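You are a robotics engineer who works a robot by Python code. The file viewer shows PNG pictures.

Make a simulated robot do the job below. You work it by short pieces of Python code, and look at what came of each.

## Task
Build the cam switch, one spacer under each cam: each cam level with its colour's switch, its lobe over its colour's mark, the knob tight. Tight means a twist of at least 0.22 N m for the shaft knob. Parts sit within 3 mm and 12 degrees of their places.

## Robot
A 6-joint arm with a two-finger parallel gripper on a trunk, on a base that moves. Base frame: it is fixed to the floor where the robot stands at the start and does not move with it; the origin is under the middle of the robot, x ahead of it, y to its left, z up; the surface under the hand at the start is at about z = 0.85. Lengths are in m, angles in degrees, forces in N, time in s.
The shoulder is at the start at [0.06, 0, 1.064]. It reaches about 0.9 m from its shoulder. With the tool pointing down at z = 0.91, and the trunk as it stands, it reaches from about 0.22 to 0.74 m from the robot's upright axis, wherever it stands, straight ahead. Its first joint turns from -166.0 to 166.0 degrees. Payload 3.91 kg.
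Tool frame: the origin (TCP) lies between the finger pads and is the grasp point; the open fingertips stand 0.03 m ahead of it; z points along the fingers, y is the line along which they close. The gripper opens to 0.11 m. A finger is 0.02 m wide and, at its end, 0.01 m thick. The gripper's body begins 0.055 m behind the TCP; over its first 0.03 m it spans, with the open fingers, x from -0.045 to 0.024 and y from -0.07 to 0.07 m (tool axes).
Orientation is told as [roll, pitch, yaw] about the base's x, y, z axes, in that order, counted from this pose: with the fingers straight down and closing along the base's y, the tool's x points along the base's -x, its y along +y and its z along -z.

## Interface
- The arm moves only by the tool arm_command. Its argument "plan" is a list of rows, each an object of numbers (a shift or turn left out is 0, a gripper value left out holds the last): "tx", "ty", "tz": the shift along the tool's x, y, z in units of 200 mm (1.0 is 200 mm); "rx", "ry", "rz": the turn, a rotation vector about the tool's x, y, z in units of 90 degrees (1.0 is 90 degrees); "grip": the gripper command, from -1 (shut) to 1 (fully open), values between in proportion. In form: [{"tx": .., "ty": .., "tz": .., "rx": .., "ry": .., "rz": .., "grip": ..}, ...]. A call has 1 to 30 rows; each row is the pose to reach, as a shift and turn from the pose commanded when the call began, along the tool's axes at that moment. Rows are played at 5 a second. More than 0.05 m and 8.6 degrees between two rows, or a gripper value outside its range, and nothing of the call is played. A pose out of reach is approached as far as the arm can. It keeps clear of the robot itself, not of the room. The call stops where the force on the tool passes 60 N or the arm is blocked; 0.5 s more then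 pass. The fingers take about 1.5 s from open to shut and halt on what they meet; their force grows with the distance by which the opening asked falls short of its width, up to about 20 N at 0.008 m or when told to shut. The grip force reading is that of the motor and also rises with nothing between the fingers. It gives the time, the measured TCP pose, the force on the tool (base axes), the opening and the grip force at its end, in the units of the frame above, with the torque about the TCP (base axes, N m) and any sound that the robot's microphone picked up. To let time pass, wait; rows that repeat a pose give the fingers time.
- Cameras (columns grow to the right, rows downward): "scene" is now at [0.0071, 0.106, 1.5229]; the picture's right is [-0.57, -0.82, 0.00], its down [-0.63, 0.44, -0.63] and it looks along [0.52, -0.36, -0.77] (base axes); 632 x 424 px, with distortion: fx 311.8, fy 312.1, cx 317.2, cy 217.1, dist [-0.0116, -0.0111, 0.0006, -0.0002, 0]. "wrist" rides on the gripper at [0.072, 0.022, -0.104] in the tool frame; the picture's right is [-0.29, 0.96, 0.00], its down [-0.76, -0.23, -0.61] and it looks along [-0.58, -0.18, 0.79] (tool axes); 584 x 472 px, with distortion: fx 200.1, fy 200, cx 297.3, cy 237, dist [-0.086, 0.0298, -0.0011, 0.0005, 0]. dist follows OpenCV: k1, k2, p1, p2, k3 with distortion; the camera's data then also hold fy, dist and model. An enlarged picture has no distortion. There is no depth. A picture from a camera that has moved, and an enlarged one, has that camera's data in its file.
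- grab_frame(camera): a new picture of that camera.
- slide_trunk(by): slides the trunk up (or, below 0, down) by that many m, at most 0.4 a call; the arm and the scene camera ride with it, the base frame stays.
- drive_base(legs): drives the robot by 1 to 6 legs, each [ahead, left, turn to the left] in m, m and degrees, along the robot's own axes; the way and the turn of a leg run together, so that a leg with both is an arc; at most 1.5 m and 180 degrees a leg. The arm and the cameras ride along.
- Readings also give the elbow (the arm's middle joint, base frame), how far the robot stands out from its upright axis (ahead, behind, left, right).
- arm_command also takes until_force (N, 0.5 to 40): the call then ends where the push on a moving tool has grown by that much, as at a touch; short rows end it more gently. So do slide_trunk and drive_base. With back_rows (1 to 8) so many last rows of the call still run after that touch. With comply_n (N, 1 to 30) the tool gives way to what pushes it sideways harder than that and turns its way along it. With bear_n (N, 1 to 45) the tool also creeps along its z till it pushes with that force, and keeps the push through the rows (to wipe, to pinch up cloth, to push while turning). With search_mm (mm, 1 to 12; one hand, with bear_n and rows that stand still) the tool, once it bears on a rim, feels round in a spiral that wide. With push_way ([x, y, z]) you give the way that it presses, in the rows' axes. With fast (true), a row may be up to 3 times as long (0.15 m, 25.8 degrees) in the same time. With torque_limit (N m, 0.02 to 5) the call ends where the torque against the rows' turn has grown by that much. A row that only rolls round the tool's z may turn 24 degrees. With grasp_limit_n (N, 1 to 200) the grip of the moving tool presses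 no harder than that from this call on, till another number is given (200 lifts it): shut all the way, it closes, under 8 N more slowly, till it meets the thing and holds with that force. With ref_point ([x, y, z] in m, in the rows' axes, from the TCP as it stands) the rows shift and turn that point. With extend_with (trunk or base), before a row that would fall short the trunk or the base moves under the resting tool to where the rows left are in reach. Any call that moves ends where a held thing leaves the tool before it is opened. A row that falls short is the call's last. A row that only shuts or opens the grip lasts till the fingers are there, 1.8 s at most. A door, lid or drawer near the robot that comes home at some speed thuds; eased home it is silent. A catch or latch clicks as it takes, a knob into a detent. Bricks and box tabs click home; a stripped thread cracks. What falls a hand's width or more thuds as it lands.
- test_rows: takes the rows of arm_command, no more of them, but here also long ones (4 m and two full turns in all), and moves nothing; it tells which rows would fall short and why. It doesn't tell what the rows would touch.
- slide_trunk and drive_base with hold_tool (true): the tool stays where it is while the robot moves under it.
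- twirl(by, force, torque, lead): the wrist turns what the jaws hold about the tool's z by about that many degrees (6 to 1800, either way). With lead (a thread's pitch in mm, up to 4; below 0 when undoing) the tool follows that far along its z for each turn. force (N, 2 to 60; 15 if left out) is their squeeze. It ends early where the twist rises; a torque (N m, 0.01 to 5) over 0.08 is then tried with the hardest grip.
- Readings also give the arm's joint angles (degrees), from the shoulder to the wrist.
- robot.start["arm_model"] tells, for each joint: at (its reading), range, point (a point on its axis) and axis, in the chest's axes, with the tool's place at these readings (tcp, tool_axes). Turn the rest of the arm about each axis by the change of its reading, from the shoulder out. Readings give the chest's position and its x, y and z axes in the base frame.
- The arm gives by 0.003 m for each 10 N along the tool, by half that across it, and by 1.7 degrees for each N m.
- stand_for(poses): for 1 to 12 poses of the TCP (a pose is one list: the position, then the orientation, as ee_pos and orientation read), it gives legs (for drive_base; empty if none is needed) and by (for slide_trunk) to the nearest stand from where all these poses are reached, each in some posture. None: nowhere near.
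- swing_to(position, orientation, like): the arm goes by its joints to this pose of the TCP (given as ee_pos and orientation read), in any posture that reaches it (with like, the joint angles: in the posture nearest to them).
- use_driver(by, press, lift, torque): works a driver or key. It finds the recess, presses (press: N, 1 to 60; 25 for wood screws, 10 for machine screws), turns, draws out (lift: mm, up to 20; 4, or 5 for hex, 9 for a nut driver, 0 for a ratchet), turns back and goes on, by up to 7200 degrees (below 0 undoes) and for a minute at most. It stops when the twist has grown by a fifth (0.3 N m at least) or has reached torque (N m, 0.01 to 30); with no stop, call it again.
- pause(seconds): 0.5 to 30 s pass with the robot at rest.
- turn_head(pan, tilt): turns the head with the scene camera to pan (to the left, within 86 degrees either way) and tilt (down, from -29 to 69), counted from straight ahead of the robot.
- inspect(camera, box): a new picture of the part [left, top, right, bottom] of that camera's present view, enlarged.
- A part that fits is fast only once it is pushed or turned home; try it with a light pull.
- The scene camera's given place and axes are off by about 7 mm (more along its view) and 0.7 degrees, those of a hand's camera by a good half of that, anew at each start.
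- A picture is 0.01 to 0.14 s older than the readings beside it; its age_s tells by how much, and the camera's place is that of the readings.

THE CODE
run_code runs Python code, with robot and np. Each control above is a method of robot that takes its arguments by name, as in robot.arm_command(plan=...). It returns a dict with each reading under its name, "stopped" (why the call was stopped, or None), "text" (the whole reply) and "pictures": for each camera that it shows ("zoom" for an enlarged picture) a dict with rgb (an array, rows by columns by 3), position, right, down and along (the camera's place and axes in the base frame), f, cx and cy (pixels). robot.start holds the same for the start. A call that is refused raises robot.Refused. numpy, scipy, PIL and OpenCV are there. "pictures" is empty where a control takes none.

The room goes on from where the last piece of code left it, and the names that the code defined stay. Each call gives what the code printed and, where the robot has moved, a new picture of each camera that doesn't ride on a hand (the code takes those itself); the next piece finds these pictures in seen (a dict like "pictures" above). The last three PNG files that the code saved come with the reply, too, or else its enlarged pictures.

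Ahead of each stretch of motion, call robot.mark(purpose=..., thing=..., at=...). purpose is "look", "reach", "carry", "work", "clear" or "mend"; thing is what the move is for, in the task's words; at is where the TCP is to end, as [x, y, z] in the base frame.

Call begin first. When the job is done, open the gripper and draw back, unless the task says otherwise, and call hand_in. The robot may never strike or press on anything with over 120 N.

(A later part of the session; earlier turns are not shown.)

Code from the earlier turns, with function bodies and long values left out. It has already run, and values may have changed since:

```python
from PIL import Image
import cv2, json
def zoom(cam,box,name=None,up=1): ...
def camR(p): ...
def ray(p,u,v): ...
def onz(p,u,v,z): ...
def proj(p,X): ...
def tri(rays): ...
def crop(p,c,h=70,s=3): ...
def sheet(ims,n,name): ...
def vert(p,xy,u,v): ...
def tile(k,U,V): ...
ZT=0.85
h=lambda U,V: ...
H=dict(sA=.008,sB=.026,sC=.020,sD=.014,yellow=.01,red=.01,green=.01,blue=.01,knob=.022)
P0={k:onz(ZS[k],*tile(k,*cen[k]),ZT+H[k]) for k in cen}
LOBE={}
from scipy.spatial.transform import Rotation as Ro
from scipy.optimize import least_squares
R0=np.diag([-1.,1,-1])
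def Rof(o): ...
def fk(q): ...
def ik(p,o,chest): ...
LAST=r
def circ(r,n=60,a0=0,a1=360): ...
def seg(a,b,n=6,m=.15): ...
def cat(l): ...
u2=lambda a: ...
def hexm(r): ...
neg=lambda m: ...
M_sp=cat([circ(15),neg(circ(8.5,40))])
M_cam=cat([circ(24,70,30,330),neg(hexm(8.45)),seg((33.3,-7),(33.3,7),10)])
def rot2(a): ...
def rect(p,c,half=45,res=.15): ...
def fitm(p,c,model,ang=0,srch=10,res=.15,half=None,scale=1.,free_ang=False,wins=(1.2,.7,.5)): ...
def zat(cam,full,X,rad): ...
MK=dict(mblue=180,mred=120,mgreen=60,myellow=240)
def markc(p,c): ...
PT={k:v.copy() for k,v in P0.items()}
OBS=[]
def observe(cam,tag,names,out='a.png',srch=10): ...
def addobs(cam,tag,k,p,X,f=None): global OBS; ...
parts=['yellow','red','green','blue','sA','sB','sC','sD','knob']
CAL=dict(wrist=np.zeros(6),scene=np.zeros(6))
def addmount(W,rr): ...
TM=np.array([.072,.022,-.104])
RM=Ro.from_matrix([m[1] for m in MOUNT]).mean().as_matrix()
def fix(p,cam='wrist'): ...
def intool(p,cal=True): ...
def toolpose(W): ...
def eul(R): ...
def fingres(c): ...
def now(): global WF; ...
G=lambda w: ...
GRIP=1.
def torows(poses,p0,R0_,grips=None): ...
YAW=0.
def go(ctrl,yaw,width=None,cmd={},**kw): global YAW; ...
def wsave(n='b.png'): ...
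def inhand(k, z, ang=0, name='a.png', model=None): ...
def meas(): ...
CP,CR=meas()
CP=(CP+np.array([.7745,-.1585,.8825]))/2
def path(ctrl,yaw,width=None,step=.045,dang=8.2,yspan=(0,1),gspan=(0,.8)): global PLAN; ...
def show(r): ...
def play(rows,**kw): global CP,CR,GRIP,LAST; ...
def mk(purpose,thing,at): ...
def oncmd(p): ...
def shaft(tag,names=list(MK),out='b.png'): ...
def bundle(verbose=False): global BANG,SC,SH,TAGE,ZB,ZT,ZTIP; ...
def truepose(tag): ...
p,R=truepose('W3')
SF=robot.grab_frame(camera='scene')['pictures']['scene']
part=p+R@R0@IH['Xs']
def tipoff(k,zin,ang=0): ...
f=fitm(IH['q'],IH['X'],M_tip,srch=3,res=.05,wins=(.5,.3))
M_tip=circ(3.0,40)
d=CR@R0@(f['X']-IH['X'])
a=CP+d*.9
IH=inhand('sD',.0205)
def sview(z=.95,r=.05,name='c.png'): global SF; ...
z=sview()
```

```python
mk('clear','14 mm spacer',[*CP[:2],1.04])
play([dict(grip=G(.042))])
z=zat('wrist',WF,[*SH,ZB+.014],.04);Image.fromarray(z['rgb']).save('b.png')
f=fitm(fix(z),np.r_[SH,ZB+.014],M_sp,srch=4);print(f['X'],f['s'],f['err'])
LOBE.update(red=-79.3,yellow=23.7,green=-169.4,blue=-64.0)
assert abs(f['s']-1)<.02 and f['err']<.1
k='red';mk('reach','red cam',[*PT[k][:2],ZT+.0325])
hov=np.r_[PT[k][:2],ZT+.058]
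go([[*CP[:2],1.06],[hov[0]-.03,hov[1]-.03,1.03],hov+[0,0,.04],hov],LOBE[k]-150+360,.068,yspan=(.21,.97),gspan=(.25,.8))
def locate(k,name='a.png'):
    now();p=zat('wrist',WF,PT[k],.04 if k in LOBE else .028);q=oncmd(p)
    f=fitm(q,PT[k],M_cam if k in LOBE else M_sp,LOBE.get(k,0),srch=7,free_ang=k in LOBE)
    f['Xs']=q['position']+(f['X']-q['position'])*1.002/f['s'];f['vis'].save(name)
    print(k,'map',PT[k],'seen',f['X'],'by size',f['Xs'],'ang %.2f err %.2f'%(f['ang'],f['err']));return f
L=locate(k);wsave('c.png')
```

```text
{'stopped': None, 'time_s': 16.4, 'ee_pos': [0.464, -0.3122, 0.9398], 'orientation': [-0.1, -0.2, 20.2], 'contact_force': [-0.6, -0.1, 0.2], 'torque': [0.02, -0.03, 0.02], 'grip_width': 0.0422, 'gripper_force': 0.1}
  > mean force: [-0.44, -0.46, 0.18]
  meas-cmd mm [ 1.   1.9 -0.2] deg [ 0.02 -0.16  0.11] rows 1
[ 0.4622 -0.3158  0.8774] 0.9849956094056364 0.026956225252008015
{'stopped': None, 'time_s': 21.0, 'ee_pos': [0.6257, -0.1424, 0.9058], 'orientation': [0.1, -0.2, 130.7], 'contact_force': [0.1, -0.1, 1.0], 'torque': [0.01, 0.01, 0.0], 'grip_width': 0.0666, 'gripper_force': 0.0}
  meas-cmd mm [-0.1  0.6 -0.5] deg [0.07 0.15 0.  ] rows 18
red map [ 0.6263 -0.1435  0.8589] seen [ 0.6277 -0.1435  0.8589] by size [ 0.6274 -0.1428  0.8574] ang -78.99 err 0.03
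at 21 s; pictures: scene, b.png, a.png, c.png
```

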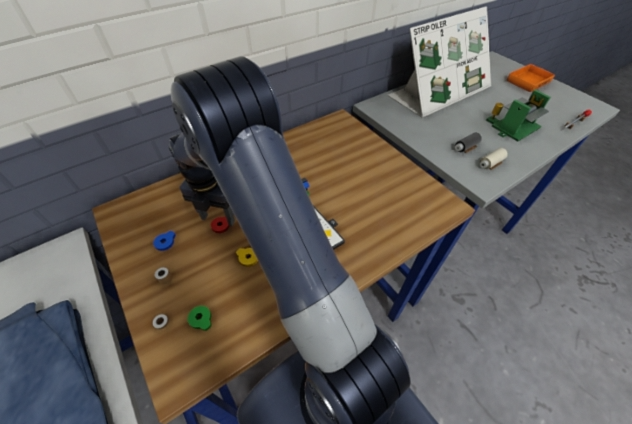

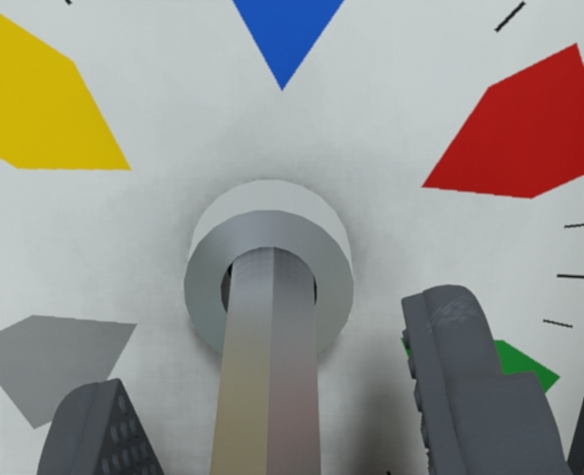

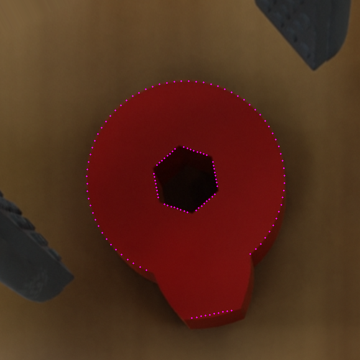

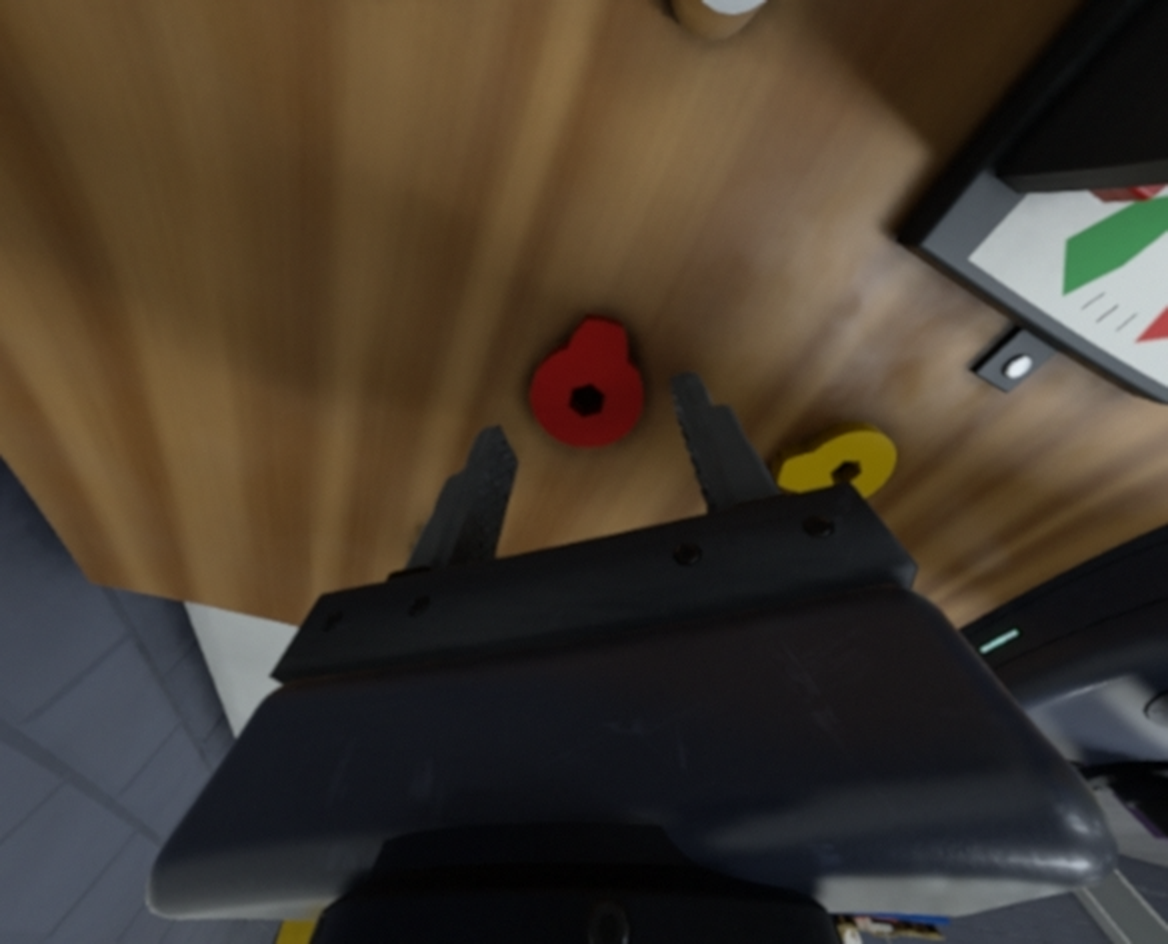

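```python
def grasp(k,L,below,w):
    X=(L['X']+L['Xs'])/2; off=CR@R0@np.array([0,-.0004,0])
    go([[X[0]-off[0],X[1]-off[1],X[2]+.03-below]],YAW,w,step=.02)
    play([dict(grip=-1)])
    return inhand(k,.03-below,(L['ang']-YAW) if k in LOBE else 0)
IH=grasp('red',L,.0075,.062)
```

```text
{'stopped': None, 'time_s': 22.2, 'ee_pos': [0.6282, -0.1422, 0.8803], 'orientation': [0.2, -0.2, 130.7], 'contact_force': [0.4, 0.3, -0.1], 'torque': [-0.02, -0.01, 0.03], 'grip_width': 0.0623, 'gripper_force': 0.1}
  meas-cmd mm [1.2 0.5 0.1] deg [-0.01  0.24  0.02] rows 3
{'stopped': None, 'time_s': 23.3, 'ee_pos': [0.6261, -0.1436, 0.8811], 'orientation': [0.3, -0.2, 130.8], 'contact_force': [-0.4, -0.5, -1.0], 'torque': [0.0, 0.01, -0.03], 'grip_width': 0.0473, 'gripper_force': 20.2}
  > mean force: [0.13, 0.1, 0.4]
  meas-cmd mm [-1.2 -0.3  0.1] deg [-0.05  0.32  0.05] rows 1
in hand red [ -0.0835  -0.1539 -22.5   ] by size [  0.7479  -0.4353 -23.9358] ang -209.58 s 0.9909 err 0.04 ok 0.90
at 23 s; pictures: scene, a.png
```

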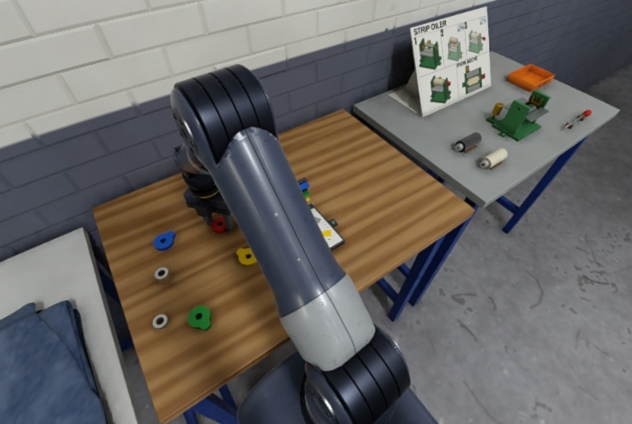

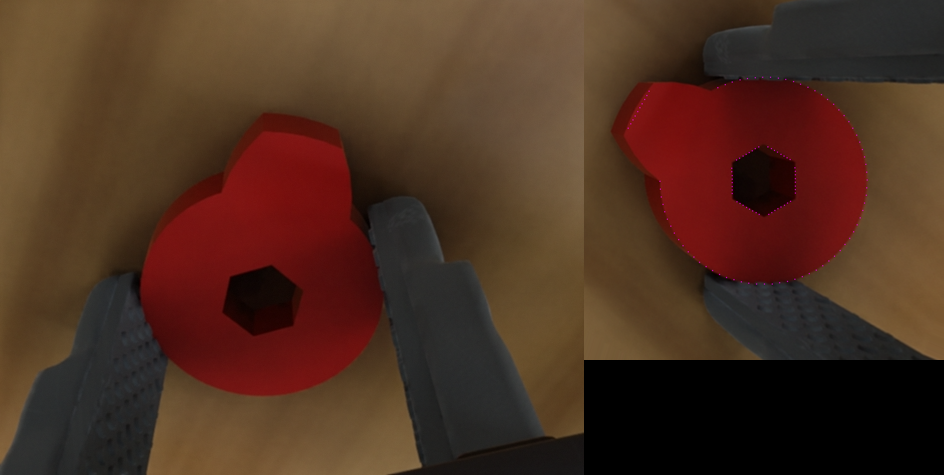

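```python
def pnp(names,out='b.png'):
    now();rs=[];ims=[]
    for k in names:
        p=zat('wrist',WF,PT[k],.03 if k not in LOBE else .04)
        if p is None: continue
        q=oncmd(p)
        f=markc(q,PT[k]) if k in MK else fitm(q,PT[k],M_cam if k in LOBE else M_sp,LOBE.get(k,0),srch=7,free_ang=k in LOBE)
        good=abs(f['s']-506)<16 if k in MK else (f['err']<.09 and f['ok']>.8)
        ims.append(f['vis']);print(' ',k,np.round((f['X']-PT[k])[:2]*1e3,1),round(f['s'],3),good)
        if good: d=CR.T@(f['X']-q['position']);rs.append((PT[k],d/np.linalg.norm(d)))
    oc=TM+RM@CAL['wrist'][:3];pm,Rm=meas()
    def fun(x):
        R=cv2.Rodrigues(x[3:])[0]@Rm;p=pm+x[:3];r=list(x[:3]/.001)+list(x[3:]/.002)
        for X,d in rs: v=R.T@(X-p)-oc;n=np.linalg.norm(v);r+=list((v-d*n)/(.00005+.0003*n))
        return r
    x=least_squares(fun,np.zeros(6),x_scale='jac',loss='soft_l1').x
    if out: sheet(ims,4,out)
    p,R=pm+x[:3],cv2.Rodrigues(x[3:])[0]@Rm;print('  true',p,eul(R),'true-cmd',np.round((p-CP)*1e3,1));return p,R
def carry(k,name,yaw,via,zend,yspan=(.06,.95)):
    off=Rof([0,0,yaw])@R0@IH['Xs'];hov=np.r_[SH,ZTIP+H[k]+.009]-off
    mk('carry',name,[*hov[:2],zend])
    go(via+[hov+[0,0,.025],hov],yaw,yspan=yspan)
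yaw=(120+BANG-IH['ang']+180)%360-180;print(yaw)
carry('red','red cam',yaw,[CP+[0,0,.07],[.56,-.20,1.055]],.94)
IH=inhand('red',.0239,150.4)
p,R=pnp(list(MK)+['yellow','green','sA']);part=p+R@R0@IH['Xs'];print('part',part,'shaft',SH,'lobe',eul(R)[2]+IH['ang'])
z=sview(.96)
```

```text
-30.612814172611934
{'stopped': None, 'time_s': 28.3, 'ee_pos': [0.4619, -0.3132, 1.0324], 'orientation': [0.2, -0.1, -30.3], 'contact_force': [-0.3, -0.5, -0.2], 'torque': [0.01, 0.0, 0.0], 'grip_width': 0.0473, 'gripper_force': 19.9}
  meas-cmd mm [-0.4  0.6 -0.4] deg [ 0.08 -0.21  0.26] rows 22
in hand red [  0.6964  -0.3275 -23.9   ] by size [  0.3778  -0.22   -23.3496] ang 150.31 s 1.0063 err 0.07 ok 0.90
  mblue [0.2 0.5] 506.925 True
  mred [0.1 0.4] 501.66 True
  mgreen [-0.   0.3] 503.055 True
  myellow [0.1 0.7] 503.325 True
  yellow [ 0.  -0.1] 0.997 True
  true [ 0.4611 -0.3149  1.0336] [  0.1718  -0.1376 -30.4418] true-cmd [-0.6 -0.4  0.9]
part [ 0.4614 -0.3153  1.0102] shaft [ 0.4622 -0.3154] lobe 119.86551858623986
at 28 s; pictures: scene, a.png, b.png, c.png
```

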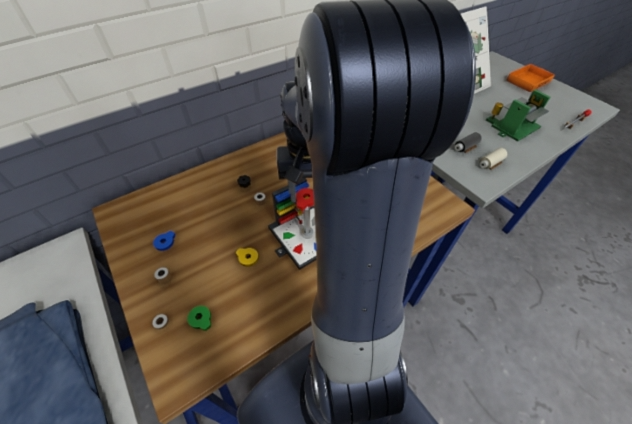

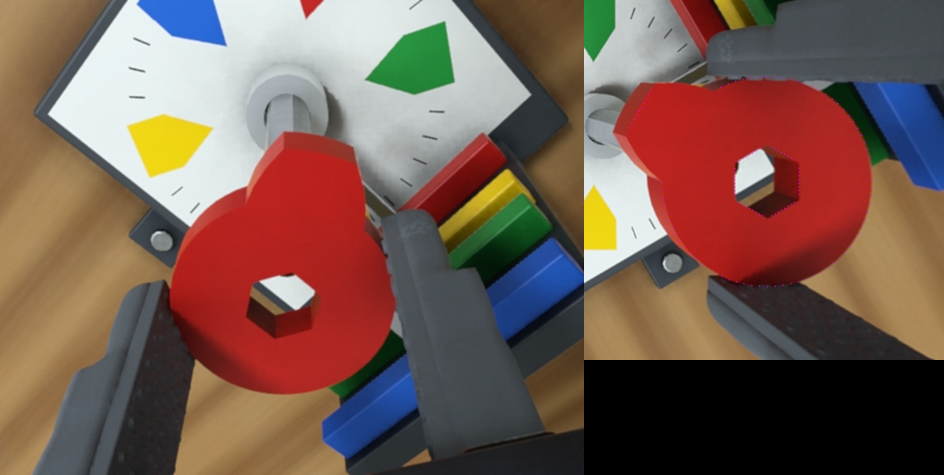

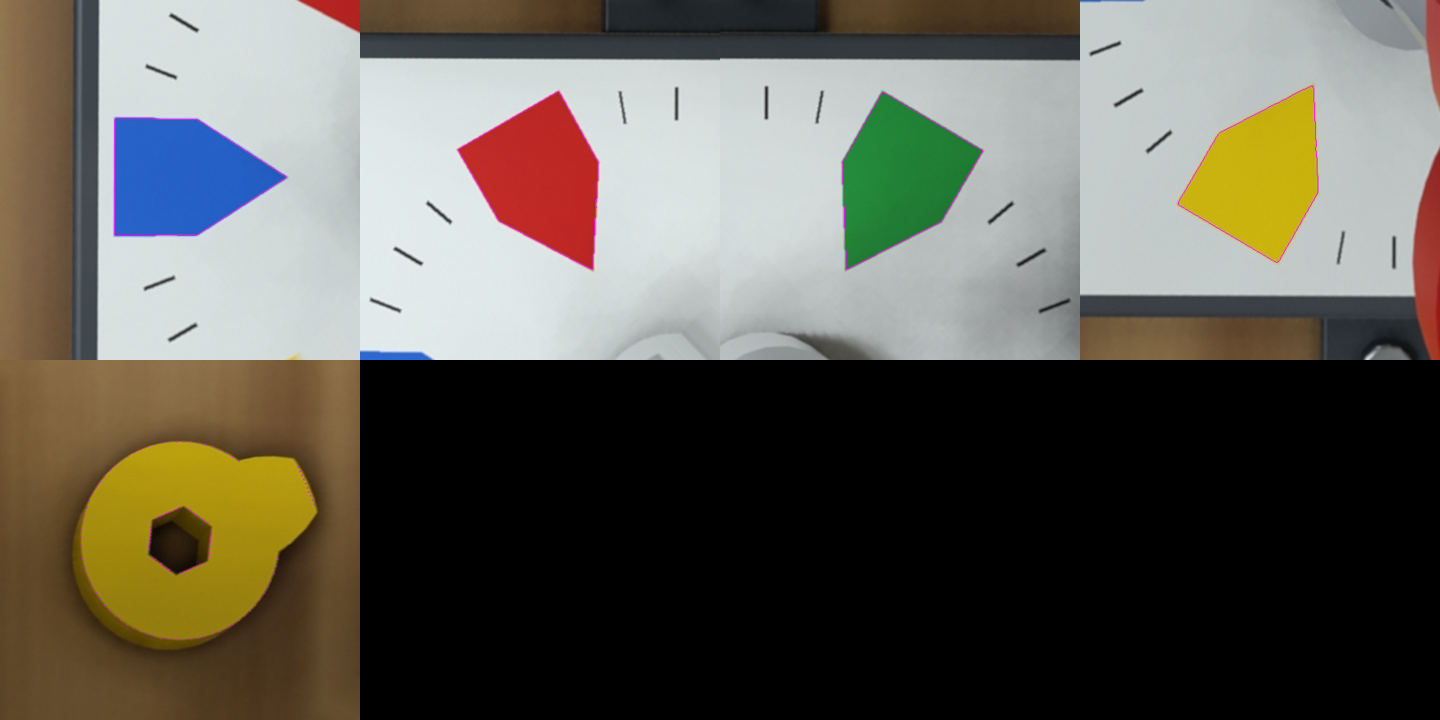

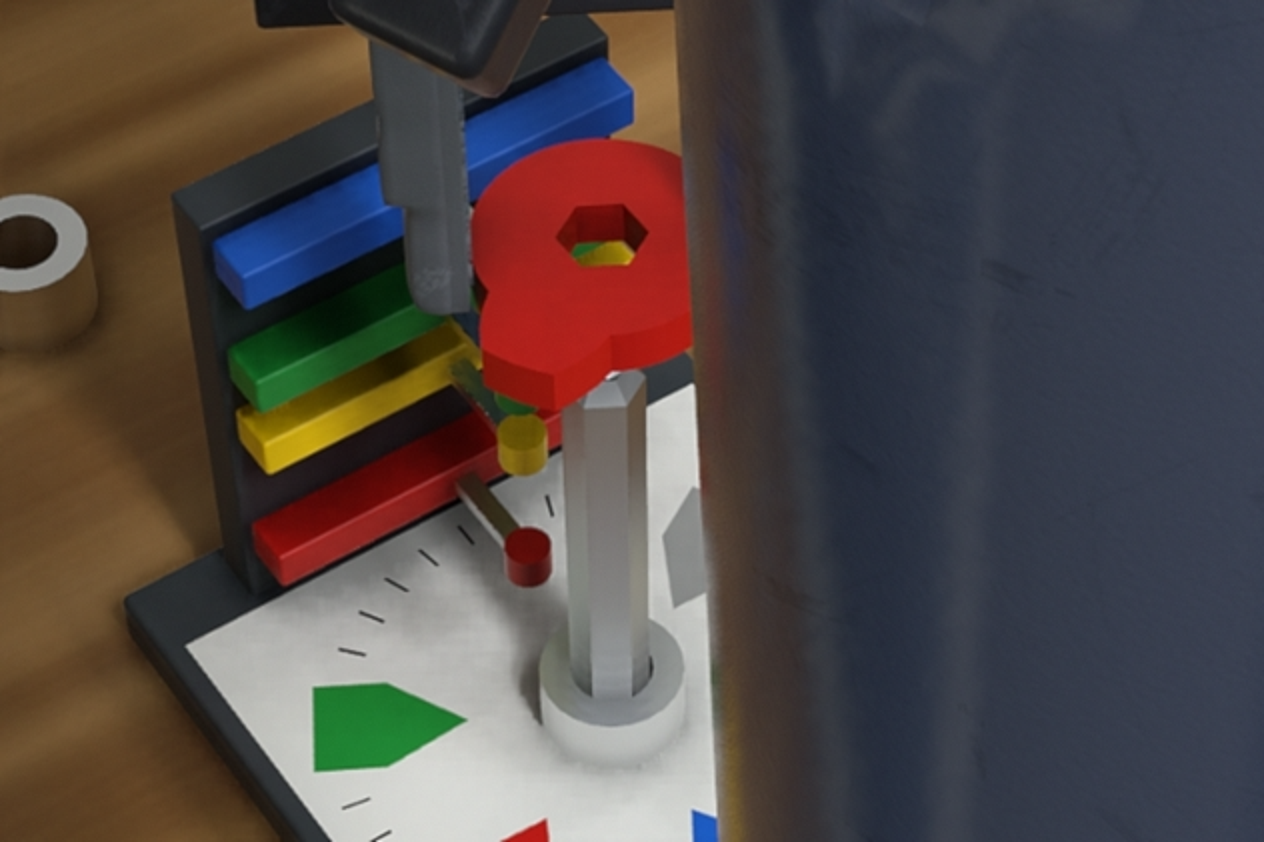

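```python
a=CP+np.r_[(SH-part[:2])*.4,0]
go([a+[0,0,-.012],[a[0]-.0008,a[1],.9395]],YAW,step=.012,cmd=dict(until_force=6))
IH=inhand('red',.0236,150.4);z=sview(.93)
```

```text
{'stopped': "stopped in row 8: the force on the tool changed by as much as was asked; the commanded pose now lies on the row's line, as far along as the tool got", 'time_s': 32.0, 'ee_pos': [0.4604, -0.3157, 0.9664], 'orientation': [0.5, -0.7, -30.8], 'contact_force': [2.8, 0.4, -0.2], 'torque': [-0.02, -0.02, 0.02], 'grip_width': 0.0473, 'gripper_force': 19.5}
  > stopped in row 8: the force on the tool changed by as much as was asked; the commanded pose now lies on the row's line, as far along as the tool got
  meas-cmd mm [-0.7 -0.9 26.2] deg [ 0.05 -0.83 -0.19] rows 10
in hand red [  0.6046  -0.2652 -23.6   ] by size [  0.6023  -0.2644 -23.596 ] ang 161.84 s 1.0020 err 0.08 ok 0.59
at 32 s; pictures: scene, a.png, c.png
```

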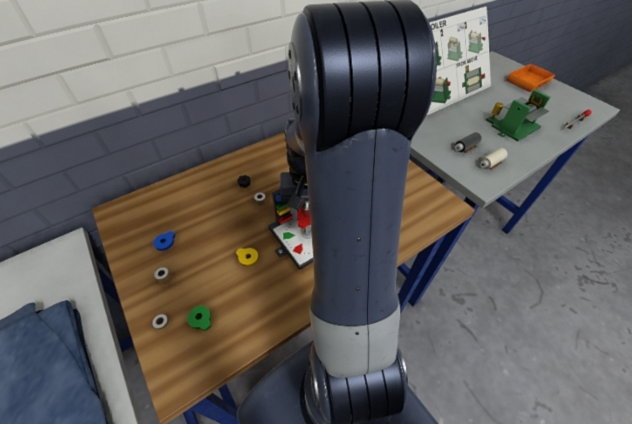

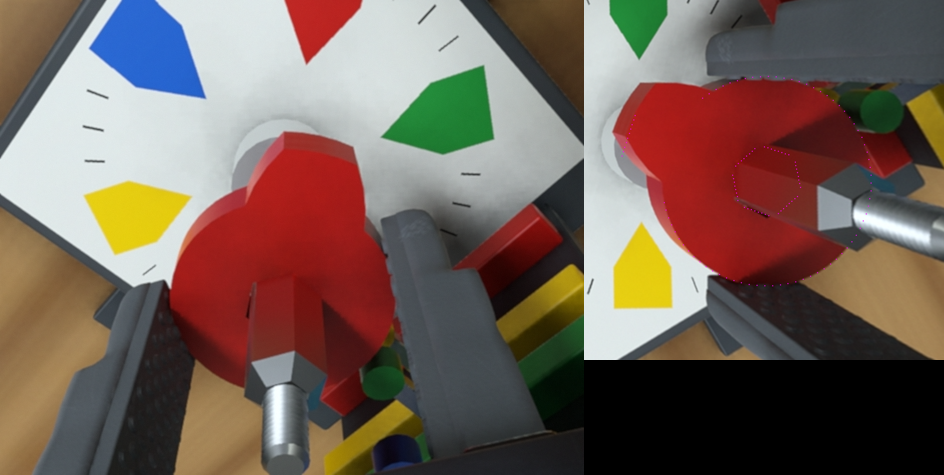

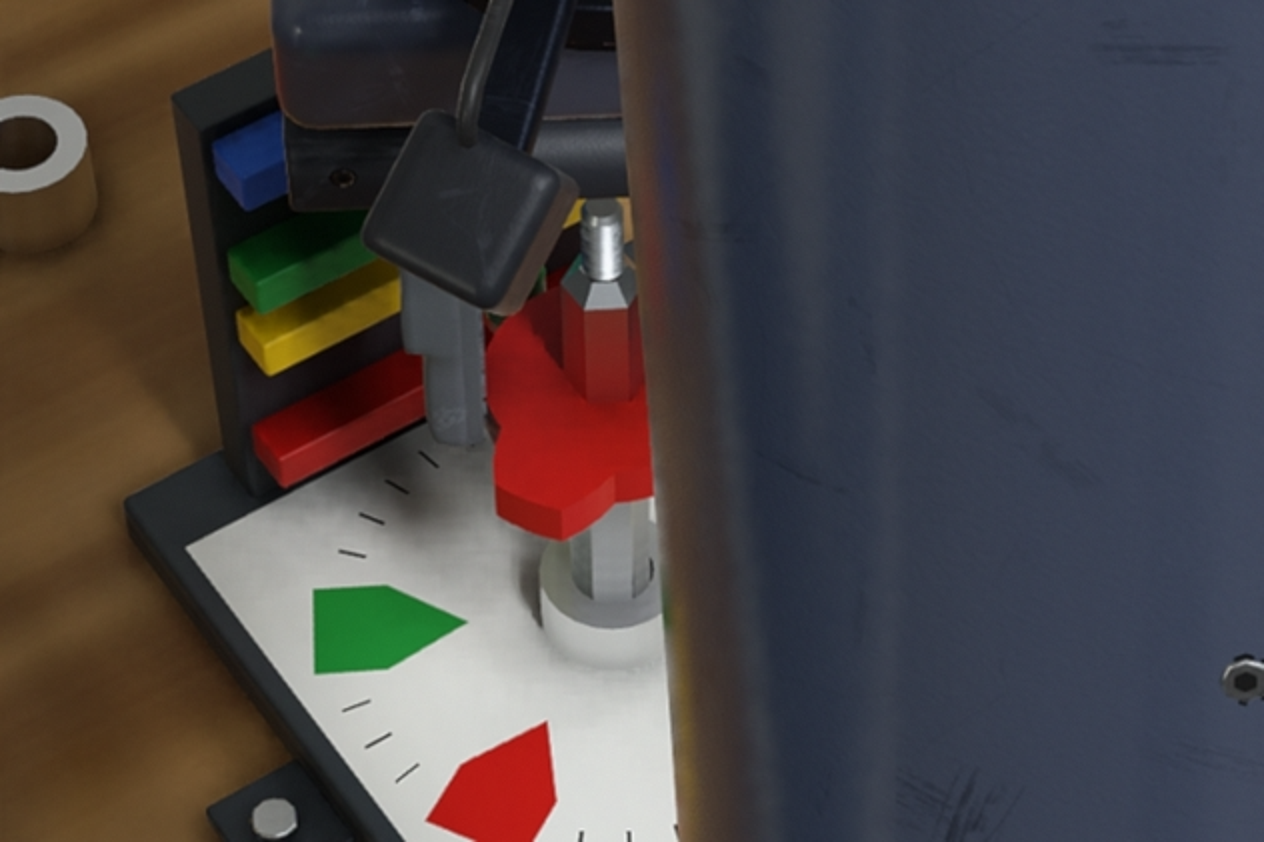

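```python
CP=np.array([a[0]-.0005,a[1],CP[2]]);CR=Rof([0,0,YAW])
def play(rows,**kw):
    global LAST,GRIP,CP,CR
    LAST=robot.arm_command(plan=rows,**kw);P_=CP.copy()
    for r_ in rows:
        if 'grip' in r_: GRIP=r_['grip']
    tr=lambda l:np.array([l.get(a,0) for a in('tx','ty','tz')])*.2
    pts=np.array([CP]+[CP+CR@tr(l) for l in rows])
    l=rows[-1];CP=pts[-1];CR=CR@Ro.from_rotvec(np.array([l.get(a,0) for a in('rx','ry','rz')])*np.pi/2).as_matrix()
    show(LAST);p,R=meas()
    if LAST['stopped']:
        t=np.linspace(0,len(rows),2000);Q=np.c_[[np.interp(t,np.arange(len(pts)),pts[:,i]) for i in range(3)]].T;CP=Q[np.linalg.norm(Q-p,axis=1).argmin()]
    print('  meas-cmd mm',np.round((p-CP)*1e3,1),'deg',np.round(np.degrees(Ro.from_matrix(R@CR.T).as_rotvec()),2),'rows',len(rows),'cmd',CP)
    g=.25 if np.linalg.norm(CP-P_)>.01 and not kw else 0
    CP=CP+(1 if np.linalg.norm(p-CP)>.005 else g)*(p-CP);CR=Ro.from_rotvec(g*.5*Ro.from_matrix(R@CR.T).as_rotvec()).as_matrix()@CR
    return LAST
a=CP+[.0011,.0001,0]
go([a+[0,0,-.004],[a[0],a[1],.9395]],YAW,step=.012,cmd=dict(until_force=10))
z=sview(.93)
```

```text
{'stopped': None, 'time_s': 33.5, 'ee_pos': [0.4625, -0.3145, 0.9391], 'orientation': [0.1, -0.3, -30.7], 'contact_force': [1.6, 1.6, 0.8], 'torque': [0.07, -0.06, 0.02], 'grip_width': 0.0473, 'gripper_force': 20.1}
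  meas-cmd mm [-0.  -0.3 -0.5] deg [-0.04 -0.27 -0.12] rows 4 cmd [ 0.4626 -0.3145  0.9395]
at 34 s; pictures: scene, c.png
```

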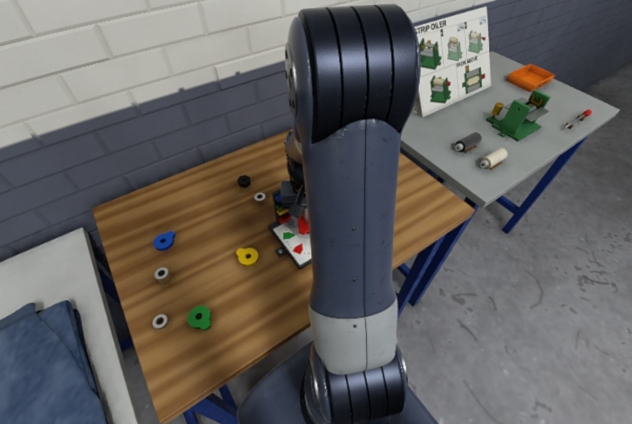

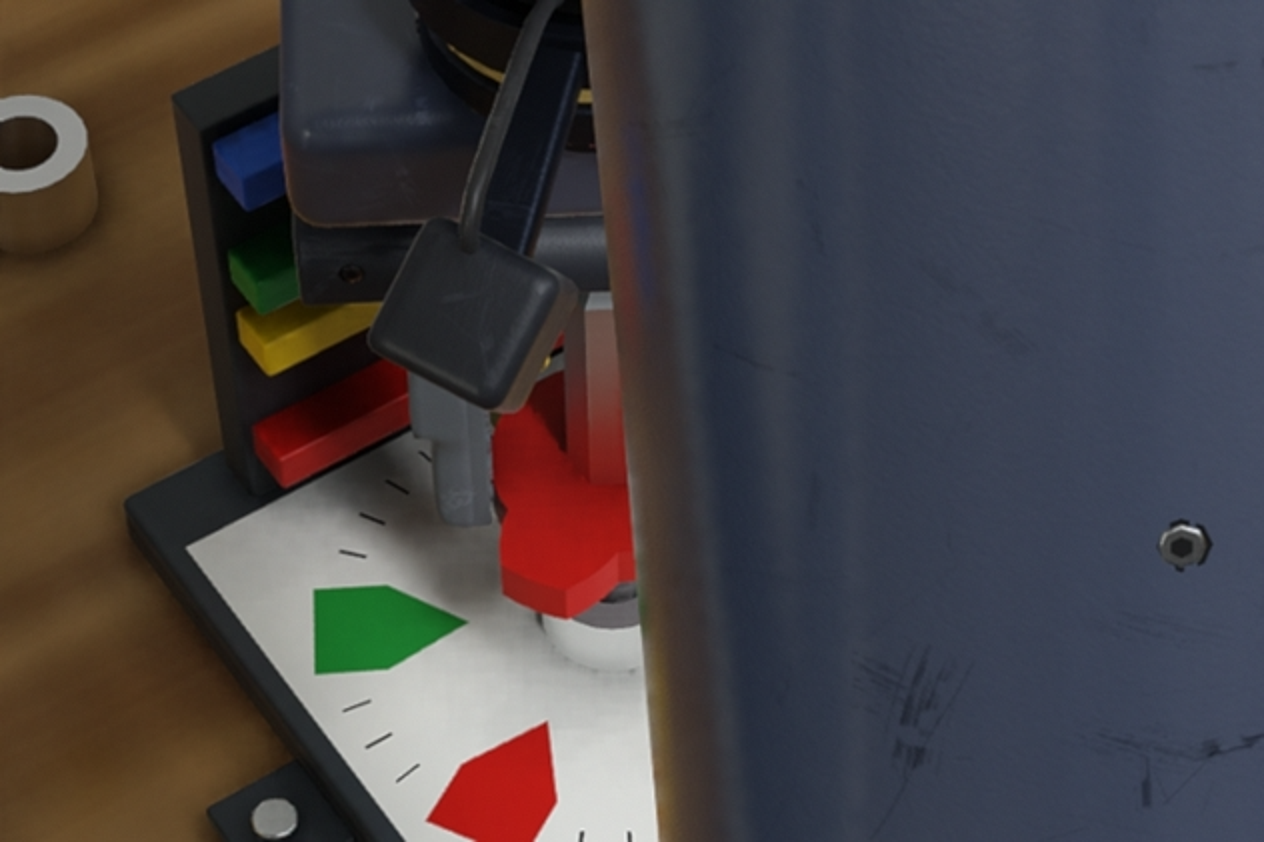

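```python
TOP=dict(sD=.014,red=.024,sB=.050,yellow=.060,sA=.068,green=.078,sC=.098,blue=.108)
def release(k,name):
    mk('clear',name,[*CP[:2],1.04])
    play([dict(grip=G(.059 if k in LOBE else .042))])
    X=np.r_[SH,ZB+TOP[k]];z=zat('wrist',WF,X,.05);Image.fromarray(z['rgb']).save('b.png');q=oncmd(z)
    f=fitm(q,X,M_cam if k in LOBE else M_sp,MK.get('m'+k,0),srch=4);Xs=q['position']+(f['X']-q['position'])*1.002/f['s']
    print('seated?',Xs,'want',X,f['err']);return abs(Xs[2]-X[2])<.004 and f['err']<.12
assert release('red','red cam')
k='sB';mk('reach','26 mm spacer',[*PT[k][:2],PT[k][2]+.021])
hov=np.r_[PT[k][:2],PT[k][2]+.048]
go([[*CP[:2],1.06],[hov[0]-.02,hov[1]-.08,1.01],hov+[0,0,.03],hov],0,.052,yspan=(.2,.95),gspan=(.25,.8))
L=locate(k);z=sview(.92)
```

```text
{'stopped': None, 'time_s': 34.8, 'ee_pos': [0.4622, -0.3147, 0.9388], 'orientation': [0.1, -0.2, -30.7], 'contact_force': [0.7, 0.5, -0.4], 'torque': [0.03, -0.01, -0.01], 'grip_width': 0.059, 'gripper_force': 0.0}
  > mean force: [0.43, 0.2, 0.08]
  meas-cmd mm [-0.3 -0.4 -0.8] deg [-0.02 -0.22 -0.12] rows 1 cmd [ 0.4626 -0.3145  0.9395]
seated? [ 0.4638 -0.3151  0.8863] want [ 0.4622 -0.3154  0.8874] 0.05247116342938642
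{'stopped': None, 'time_s': 38.5, 'ee_pos': [0.554, 0.0277, 0.923], 'orientation': [0.0, -0.2, -0.1], 'contact_force': [0.8, -0.1, 0.2], 'torque': [0.01, 0.0, -0.02], 'grip_width': 0.0529, 'gripper_force': 0.1}
  meas-cmd mm [-1.3 -1.4 -0.5] deg [ 0.03 -0.19 -0.14] rows 13 cmd [0.5548 0.029  0.9229]
sB map [0.5548 0.029  0.8749] seen [0.5557 0.0305 0.8749] by size [0.5563 0.0303 0.8736] ang -0.00 err 0.03
at 39 s; pictures: scene, b.png, a.png, c.png
```

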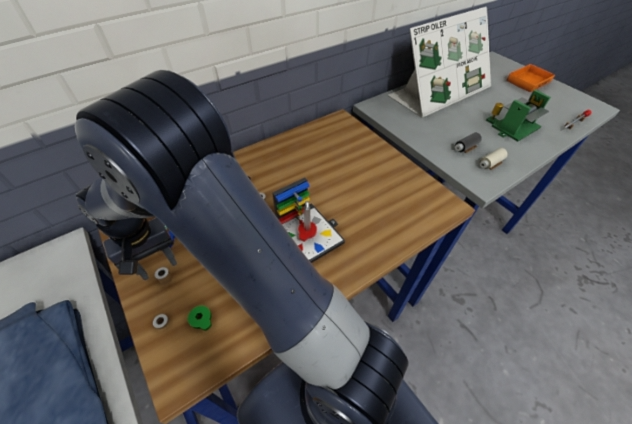

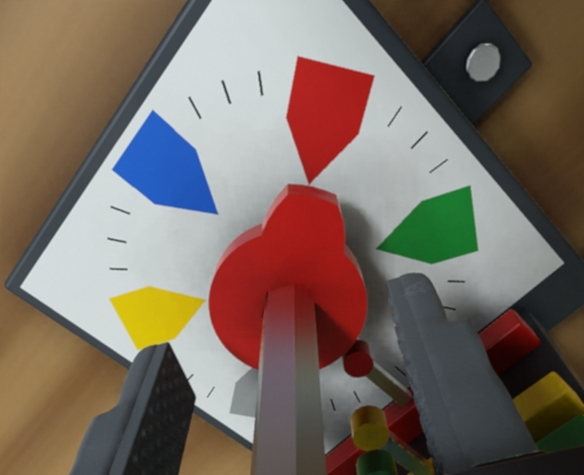

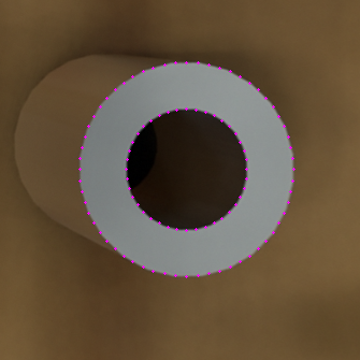

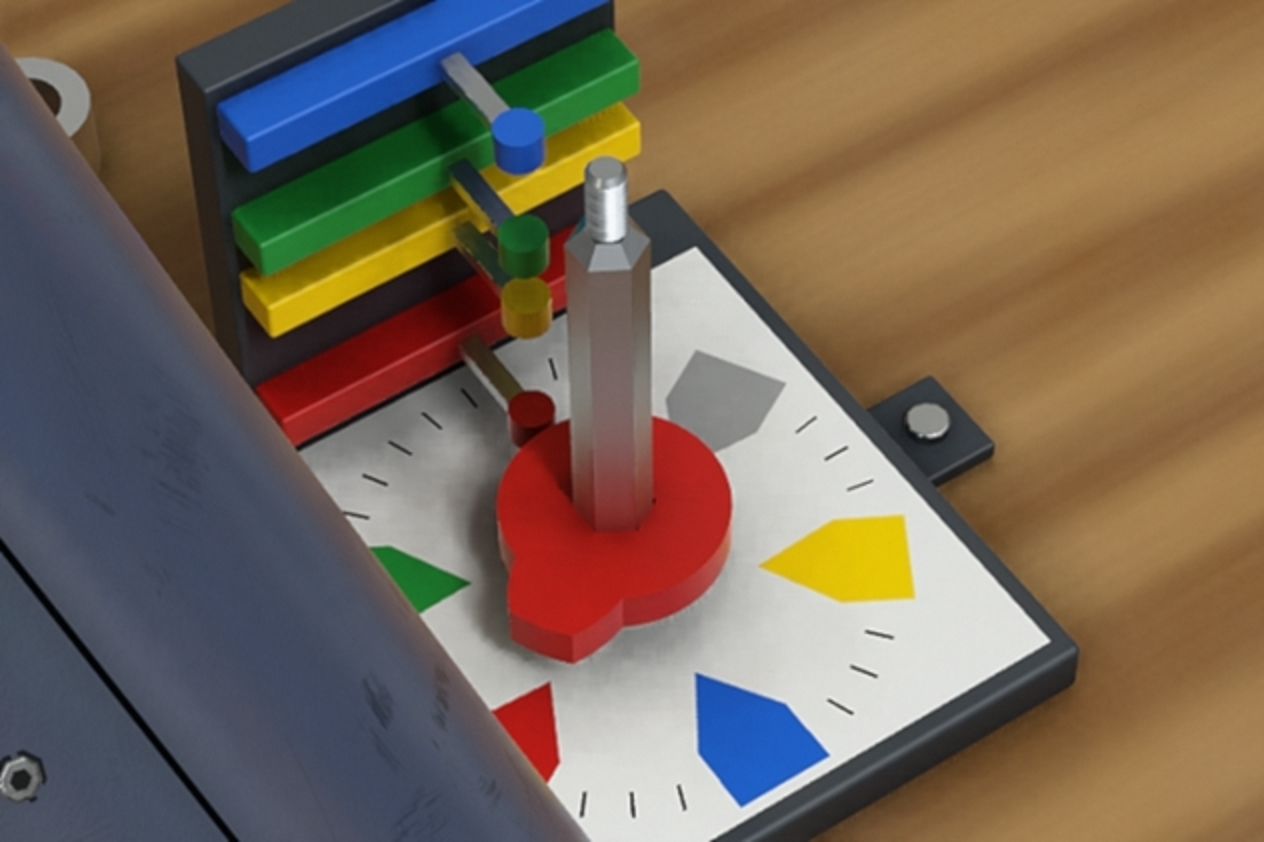

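```python
q=fix(z,'scene');RX=np.r_[SH+[.032,0]]
print('roller tops',[round((vert(q,RX,*h(*u))-ZB)*1e3,1) for u in [(531,411),(527,299),(523,236),(518,130)]],'tip',(vert(q,SH,*h(606,169))-ZB)*1e3)
IH=grasp('sB',L,.009,.046)
assert .026<LAST['grip_width']<.032
carry('sB','26 mm spacer',30,[CP+[0,0,.06],[.49,-.20,1.065]],.94)
IH=inhand('sB',-IH['Xs'][2])
p,R=pnp(list(MK)+['yellow','green']);part=p+R@R0@IH['Xs'];print('part',part,'shaft',SH)
```

```text
roller tops [np.float64(21.5), np.float64(58.0), np.float64(77.4), np.float64(108.4)] tip 126.91894938248637
{'stopped': None, 'time_s': 39.6, 'ee_pos': [0.5574, 0.0318, 0.8953], 'orientation': [-0.1, -0.1, -0.1], 'contact_force': [0.4, -0.3, 0.3], 'torque': [0.04, -0.02, -0.01], 'grip_width': 0.0464, 'gripper_force': 0.0}
  meas-cmd mm [ 0.8  0.5 -0.5] deg [-0.11 -0.13 -0.08] rows 3 cmd [0.556  0.0308 0.8952]
{'stopped': None, 'time_s': 40.4, 'ee_pos': [0.5576, 0.0318, 0.8957], 'orientation': [-0.1, 0.0, -0.1], 'contact_force': [-0.6, -1.1, 2.9], 'torque': [0.01, 0.0, -0.03], 'grip_width': 0.0288, 'gripper_force': 20.2}
  > mean force: [-0.38, -0.13, 0.86]
  meas-cmd mm [0.8 0.4 0.5] deg [-0.08  0.   -0.11] rows 1 cmd [0.5562 0.0309 0.8951]
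in hand sB [ -1.347   -0.4674 -21.    ] by size [ -1.3088  -0.4807 -21.0663] ang -0.00 s 1.0015 err 0.03 ok 0.92
{'stopped': None, 'time_s': 43.9, 'ee_pos': [0.4637, -0.3123, 1.0436], 'orientation': [0.2, 0.0, 30.0], 'contact_force': [-0.9, 0.1, -0.2], 'torque': [-0.02, -0.02, 0.0], 'grip_width': 0.0288, 'gripper_force': 19.9}
  meas-cmd mm [ 0.4  2.4 -2.5] deg [0.18 0.03 0.02] rows 12 cmd [ 0.4631 -0.3144  1.0459]
in hand sB [ -1.2042  -0.4815 -21.0663] by size [ -1.307   -0.4457 -20.8881] ang 0.00 s 1.0034 err 0.03 ok 0.89
  mblue [-0.  -1.8] 512.235 True
  mred [ 10.4 -12.6] 1069.02 False
  mgreen [ -8.8 -14.7] 1186.74 False
  myellow [ 0.2 -1.8] 510.412 True
  yellow [-0.1 -1.4] 1.001 True
  green [-0.4 -1.9] 0.995 True
  true [ 0.4635 -0.3126  1.0443] [ 0.2066 -0.0587 29.9392] true-cmd [ 0.2  1.2 -1. ]
part [ 0.4625 -0.3136  1.0234] shaft [ 0.4622 -0.3154]
at 44 s; pictures: scene, a.png, b.png
```

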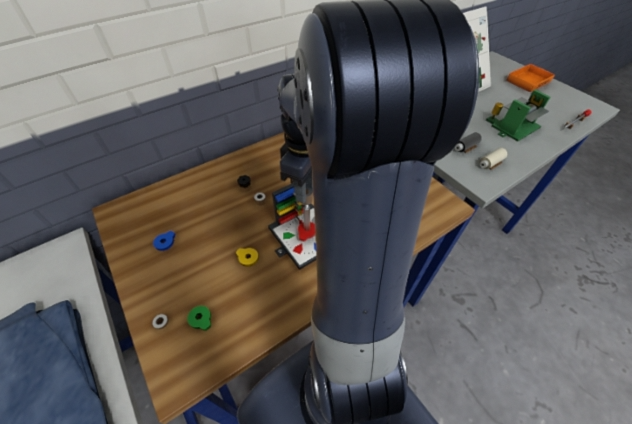

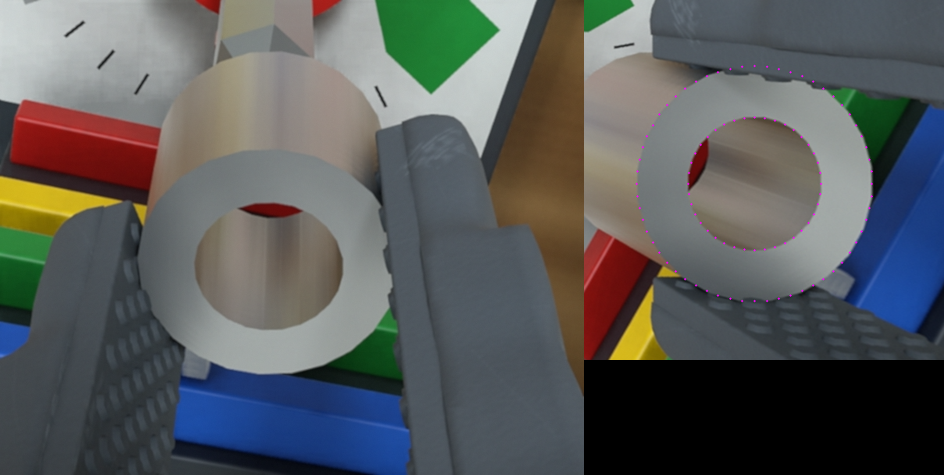

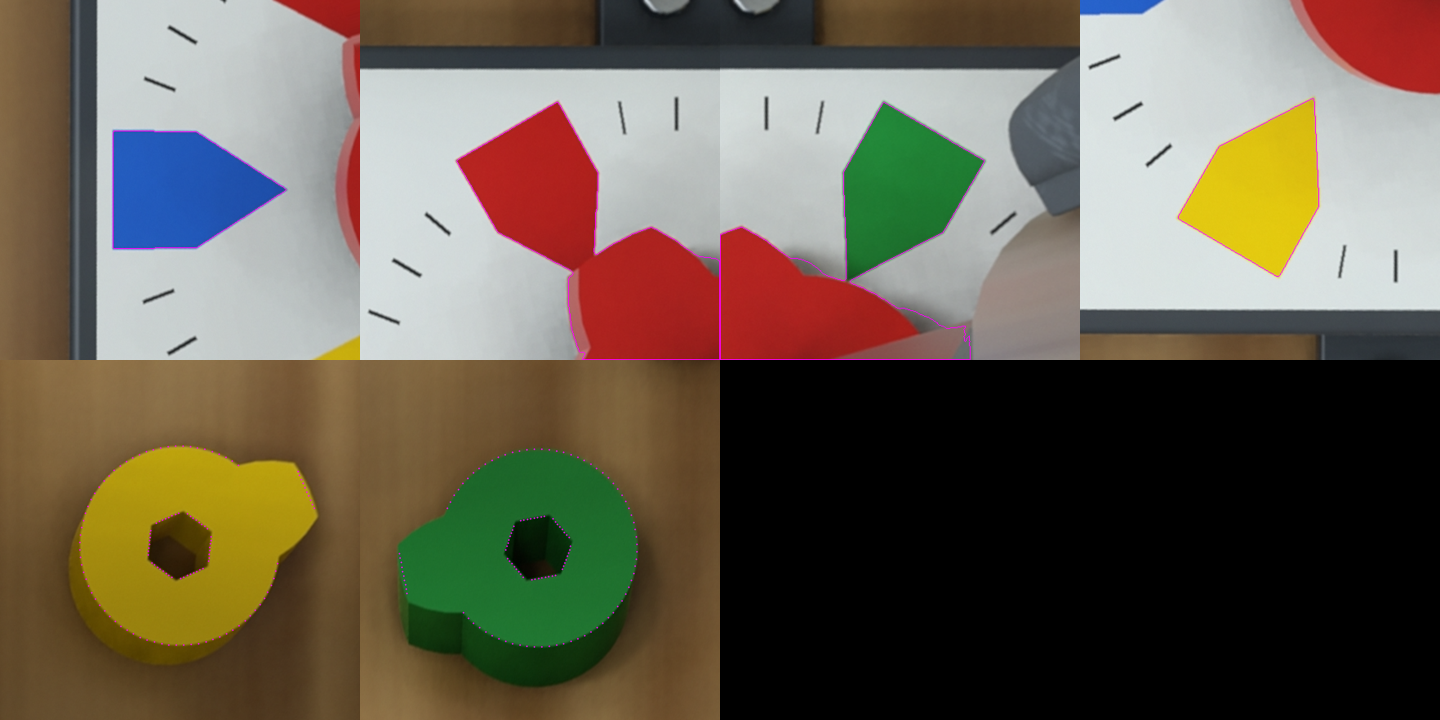

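```python
a=CP+np.r_[(SH-part[:2])*.8,0]
go([a+[0,0,-.008],[a[0],a[1],.9392]],YAW,step=.012,cmd=dict(until_force=10))
IH=inhand('sB',.021)
```

```text
{'stopped': None, 'time_s': 48.7, 'ee_pos': [0.4646, -0.3153, 0.9396], 'orientation': [0.1, -0.3, 29.9], 'contact_force': [2.0, 0.9, 1.4], 'torque': [0.0, -0.03, 0.0], 'grip_width': 0.0285, 'gripper_force': 20.1}
  meas-cmd mm [1.  0.5 0.5] deg [ 0.26 -0.18 -0.11] rows 11 cmd [ 0.463  -0.3153  0.9392]
in hand sB [ -1.2573  -0.435  -21.    ] by size [ -1.5556  -0.3313 -20.4826] ang -0.00 s 1.0061 err 0.05 ok 0.64
at 49 s; pictures: scene, a.png
```

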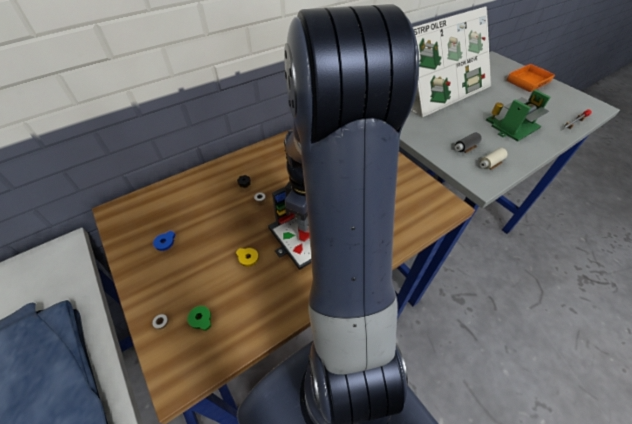

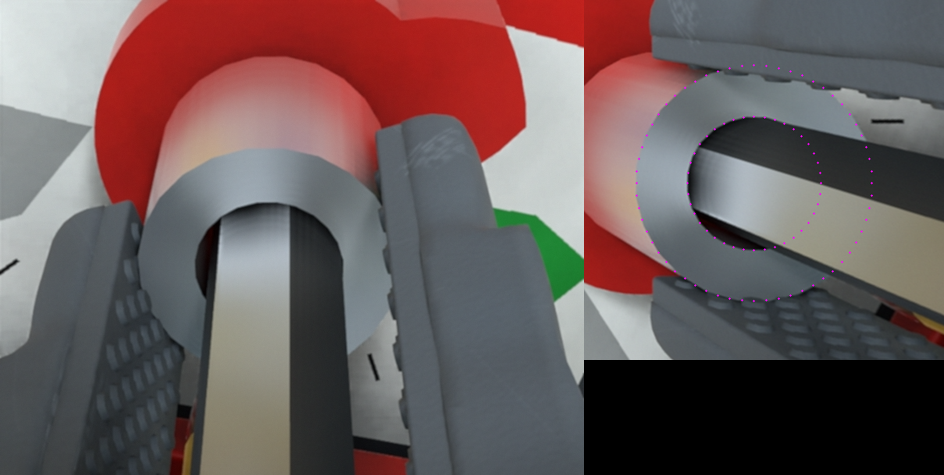

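```python
assert release('sB','26 mm spacer')
k='yellow';mk('reach','yellow cam',[*PT[k][:2],ZT+.0315])
hov=np.r_[PT[k][:2],ZT+.058]
ctrl=[[*CP[:2],1.06],[hov[0],hov[1],1.02],hov]
t=robot.test_rows(plan=path(ctrl,167,.068,yspan=(.25,.97),gspan=(.3,.8)))['text'];print(t)
if 'every row' in t:
    go(ctrl,167,.068,yspan=(.25,.97),gspan=(.3,.8));print(LAST['joint angles'])
    L=locate(k);wsave('c.png')
```

```text
{'stopped': None, 'time_s': 49.2, 'ee_pos': [0.4625, -0.3152, 0.9381], 'orientation': [0.0, 0.1, 30.0], 'contact_force': [1.0, -0.5, 0.4], 'torque': [0.01, 0.0, 0.0], 'grip_width': 0.0428, 'gripper_force': 0.2}
  > mean force: [0.76, 0.16, -0.31]
  meas-cmd mm [-0.7 -0.3 -0.7] deg [-0.16  0.11  0.03] rows 1 cmd [ 0.463  -0.3153  0.9392]
seated? [ 0.4637 -0.3155  0.9136] want [ 0.4622 -0.3154  0.9134] 0.0491517263727755
every row is in reach
{'stopped': None, 'time_s': 53.9, 'ee_pos': [0.4918, -0.1577, 0.9071], 'orientation': [0.2, -0.1, 166.8], 'contact_force': [0.2, -0.1, -1.0], 'torque': [-0.02, 0.01, 0.03], 'grip_width': 0.0668, 'gripper_force': 0.0}
  meas-cmd mm [-0.8  2.7 -0.3] deg [-0.13  0.18 -0.16] rows 21 cmd [ 0.4929 -0.1602  0.9069]
[-0.9, 33.8, 0.0, 104.6, -0.2, 41.6, -165.8]
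yellow map [ 0.4929 -0.1602  0.8589] seen [ 0.4937 -0.1605  0.8589] by size [ 0.4935 -0.1604  0.8584] ang 23.96 err 0.03
at 54 s; pictures: scene, b.png, a.png, c.png
```

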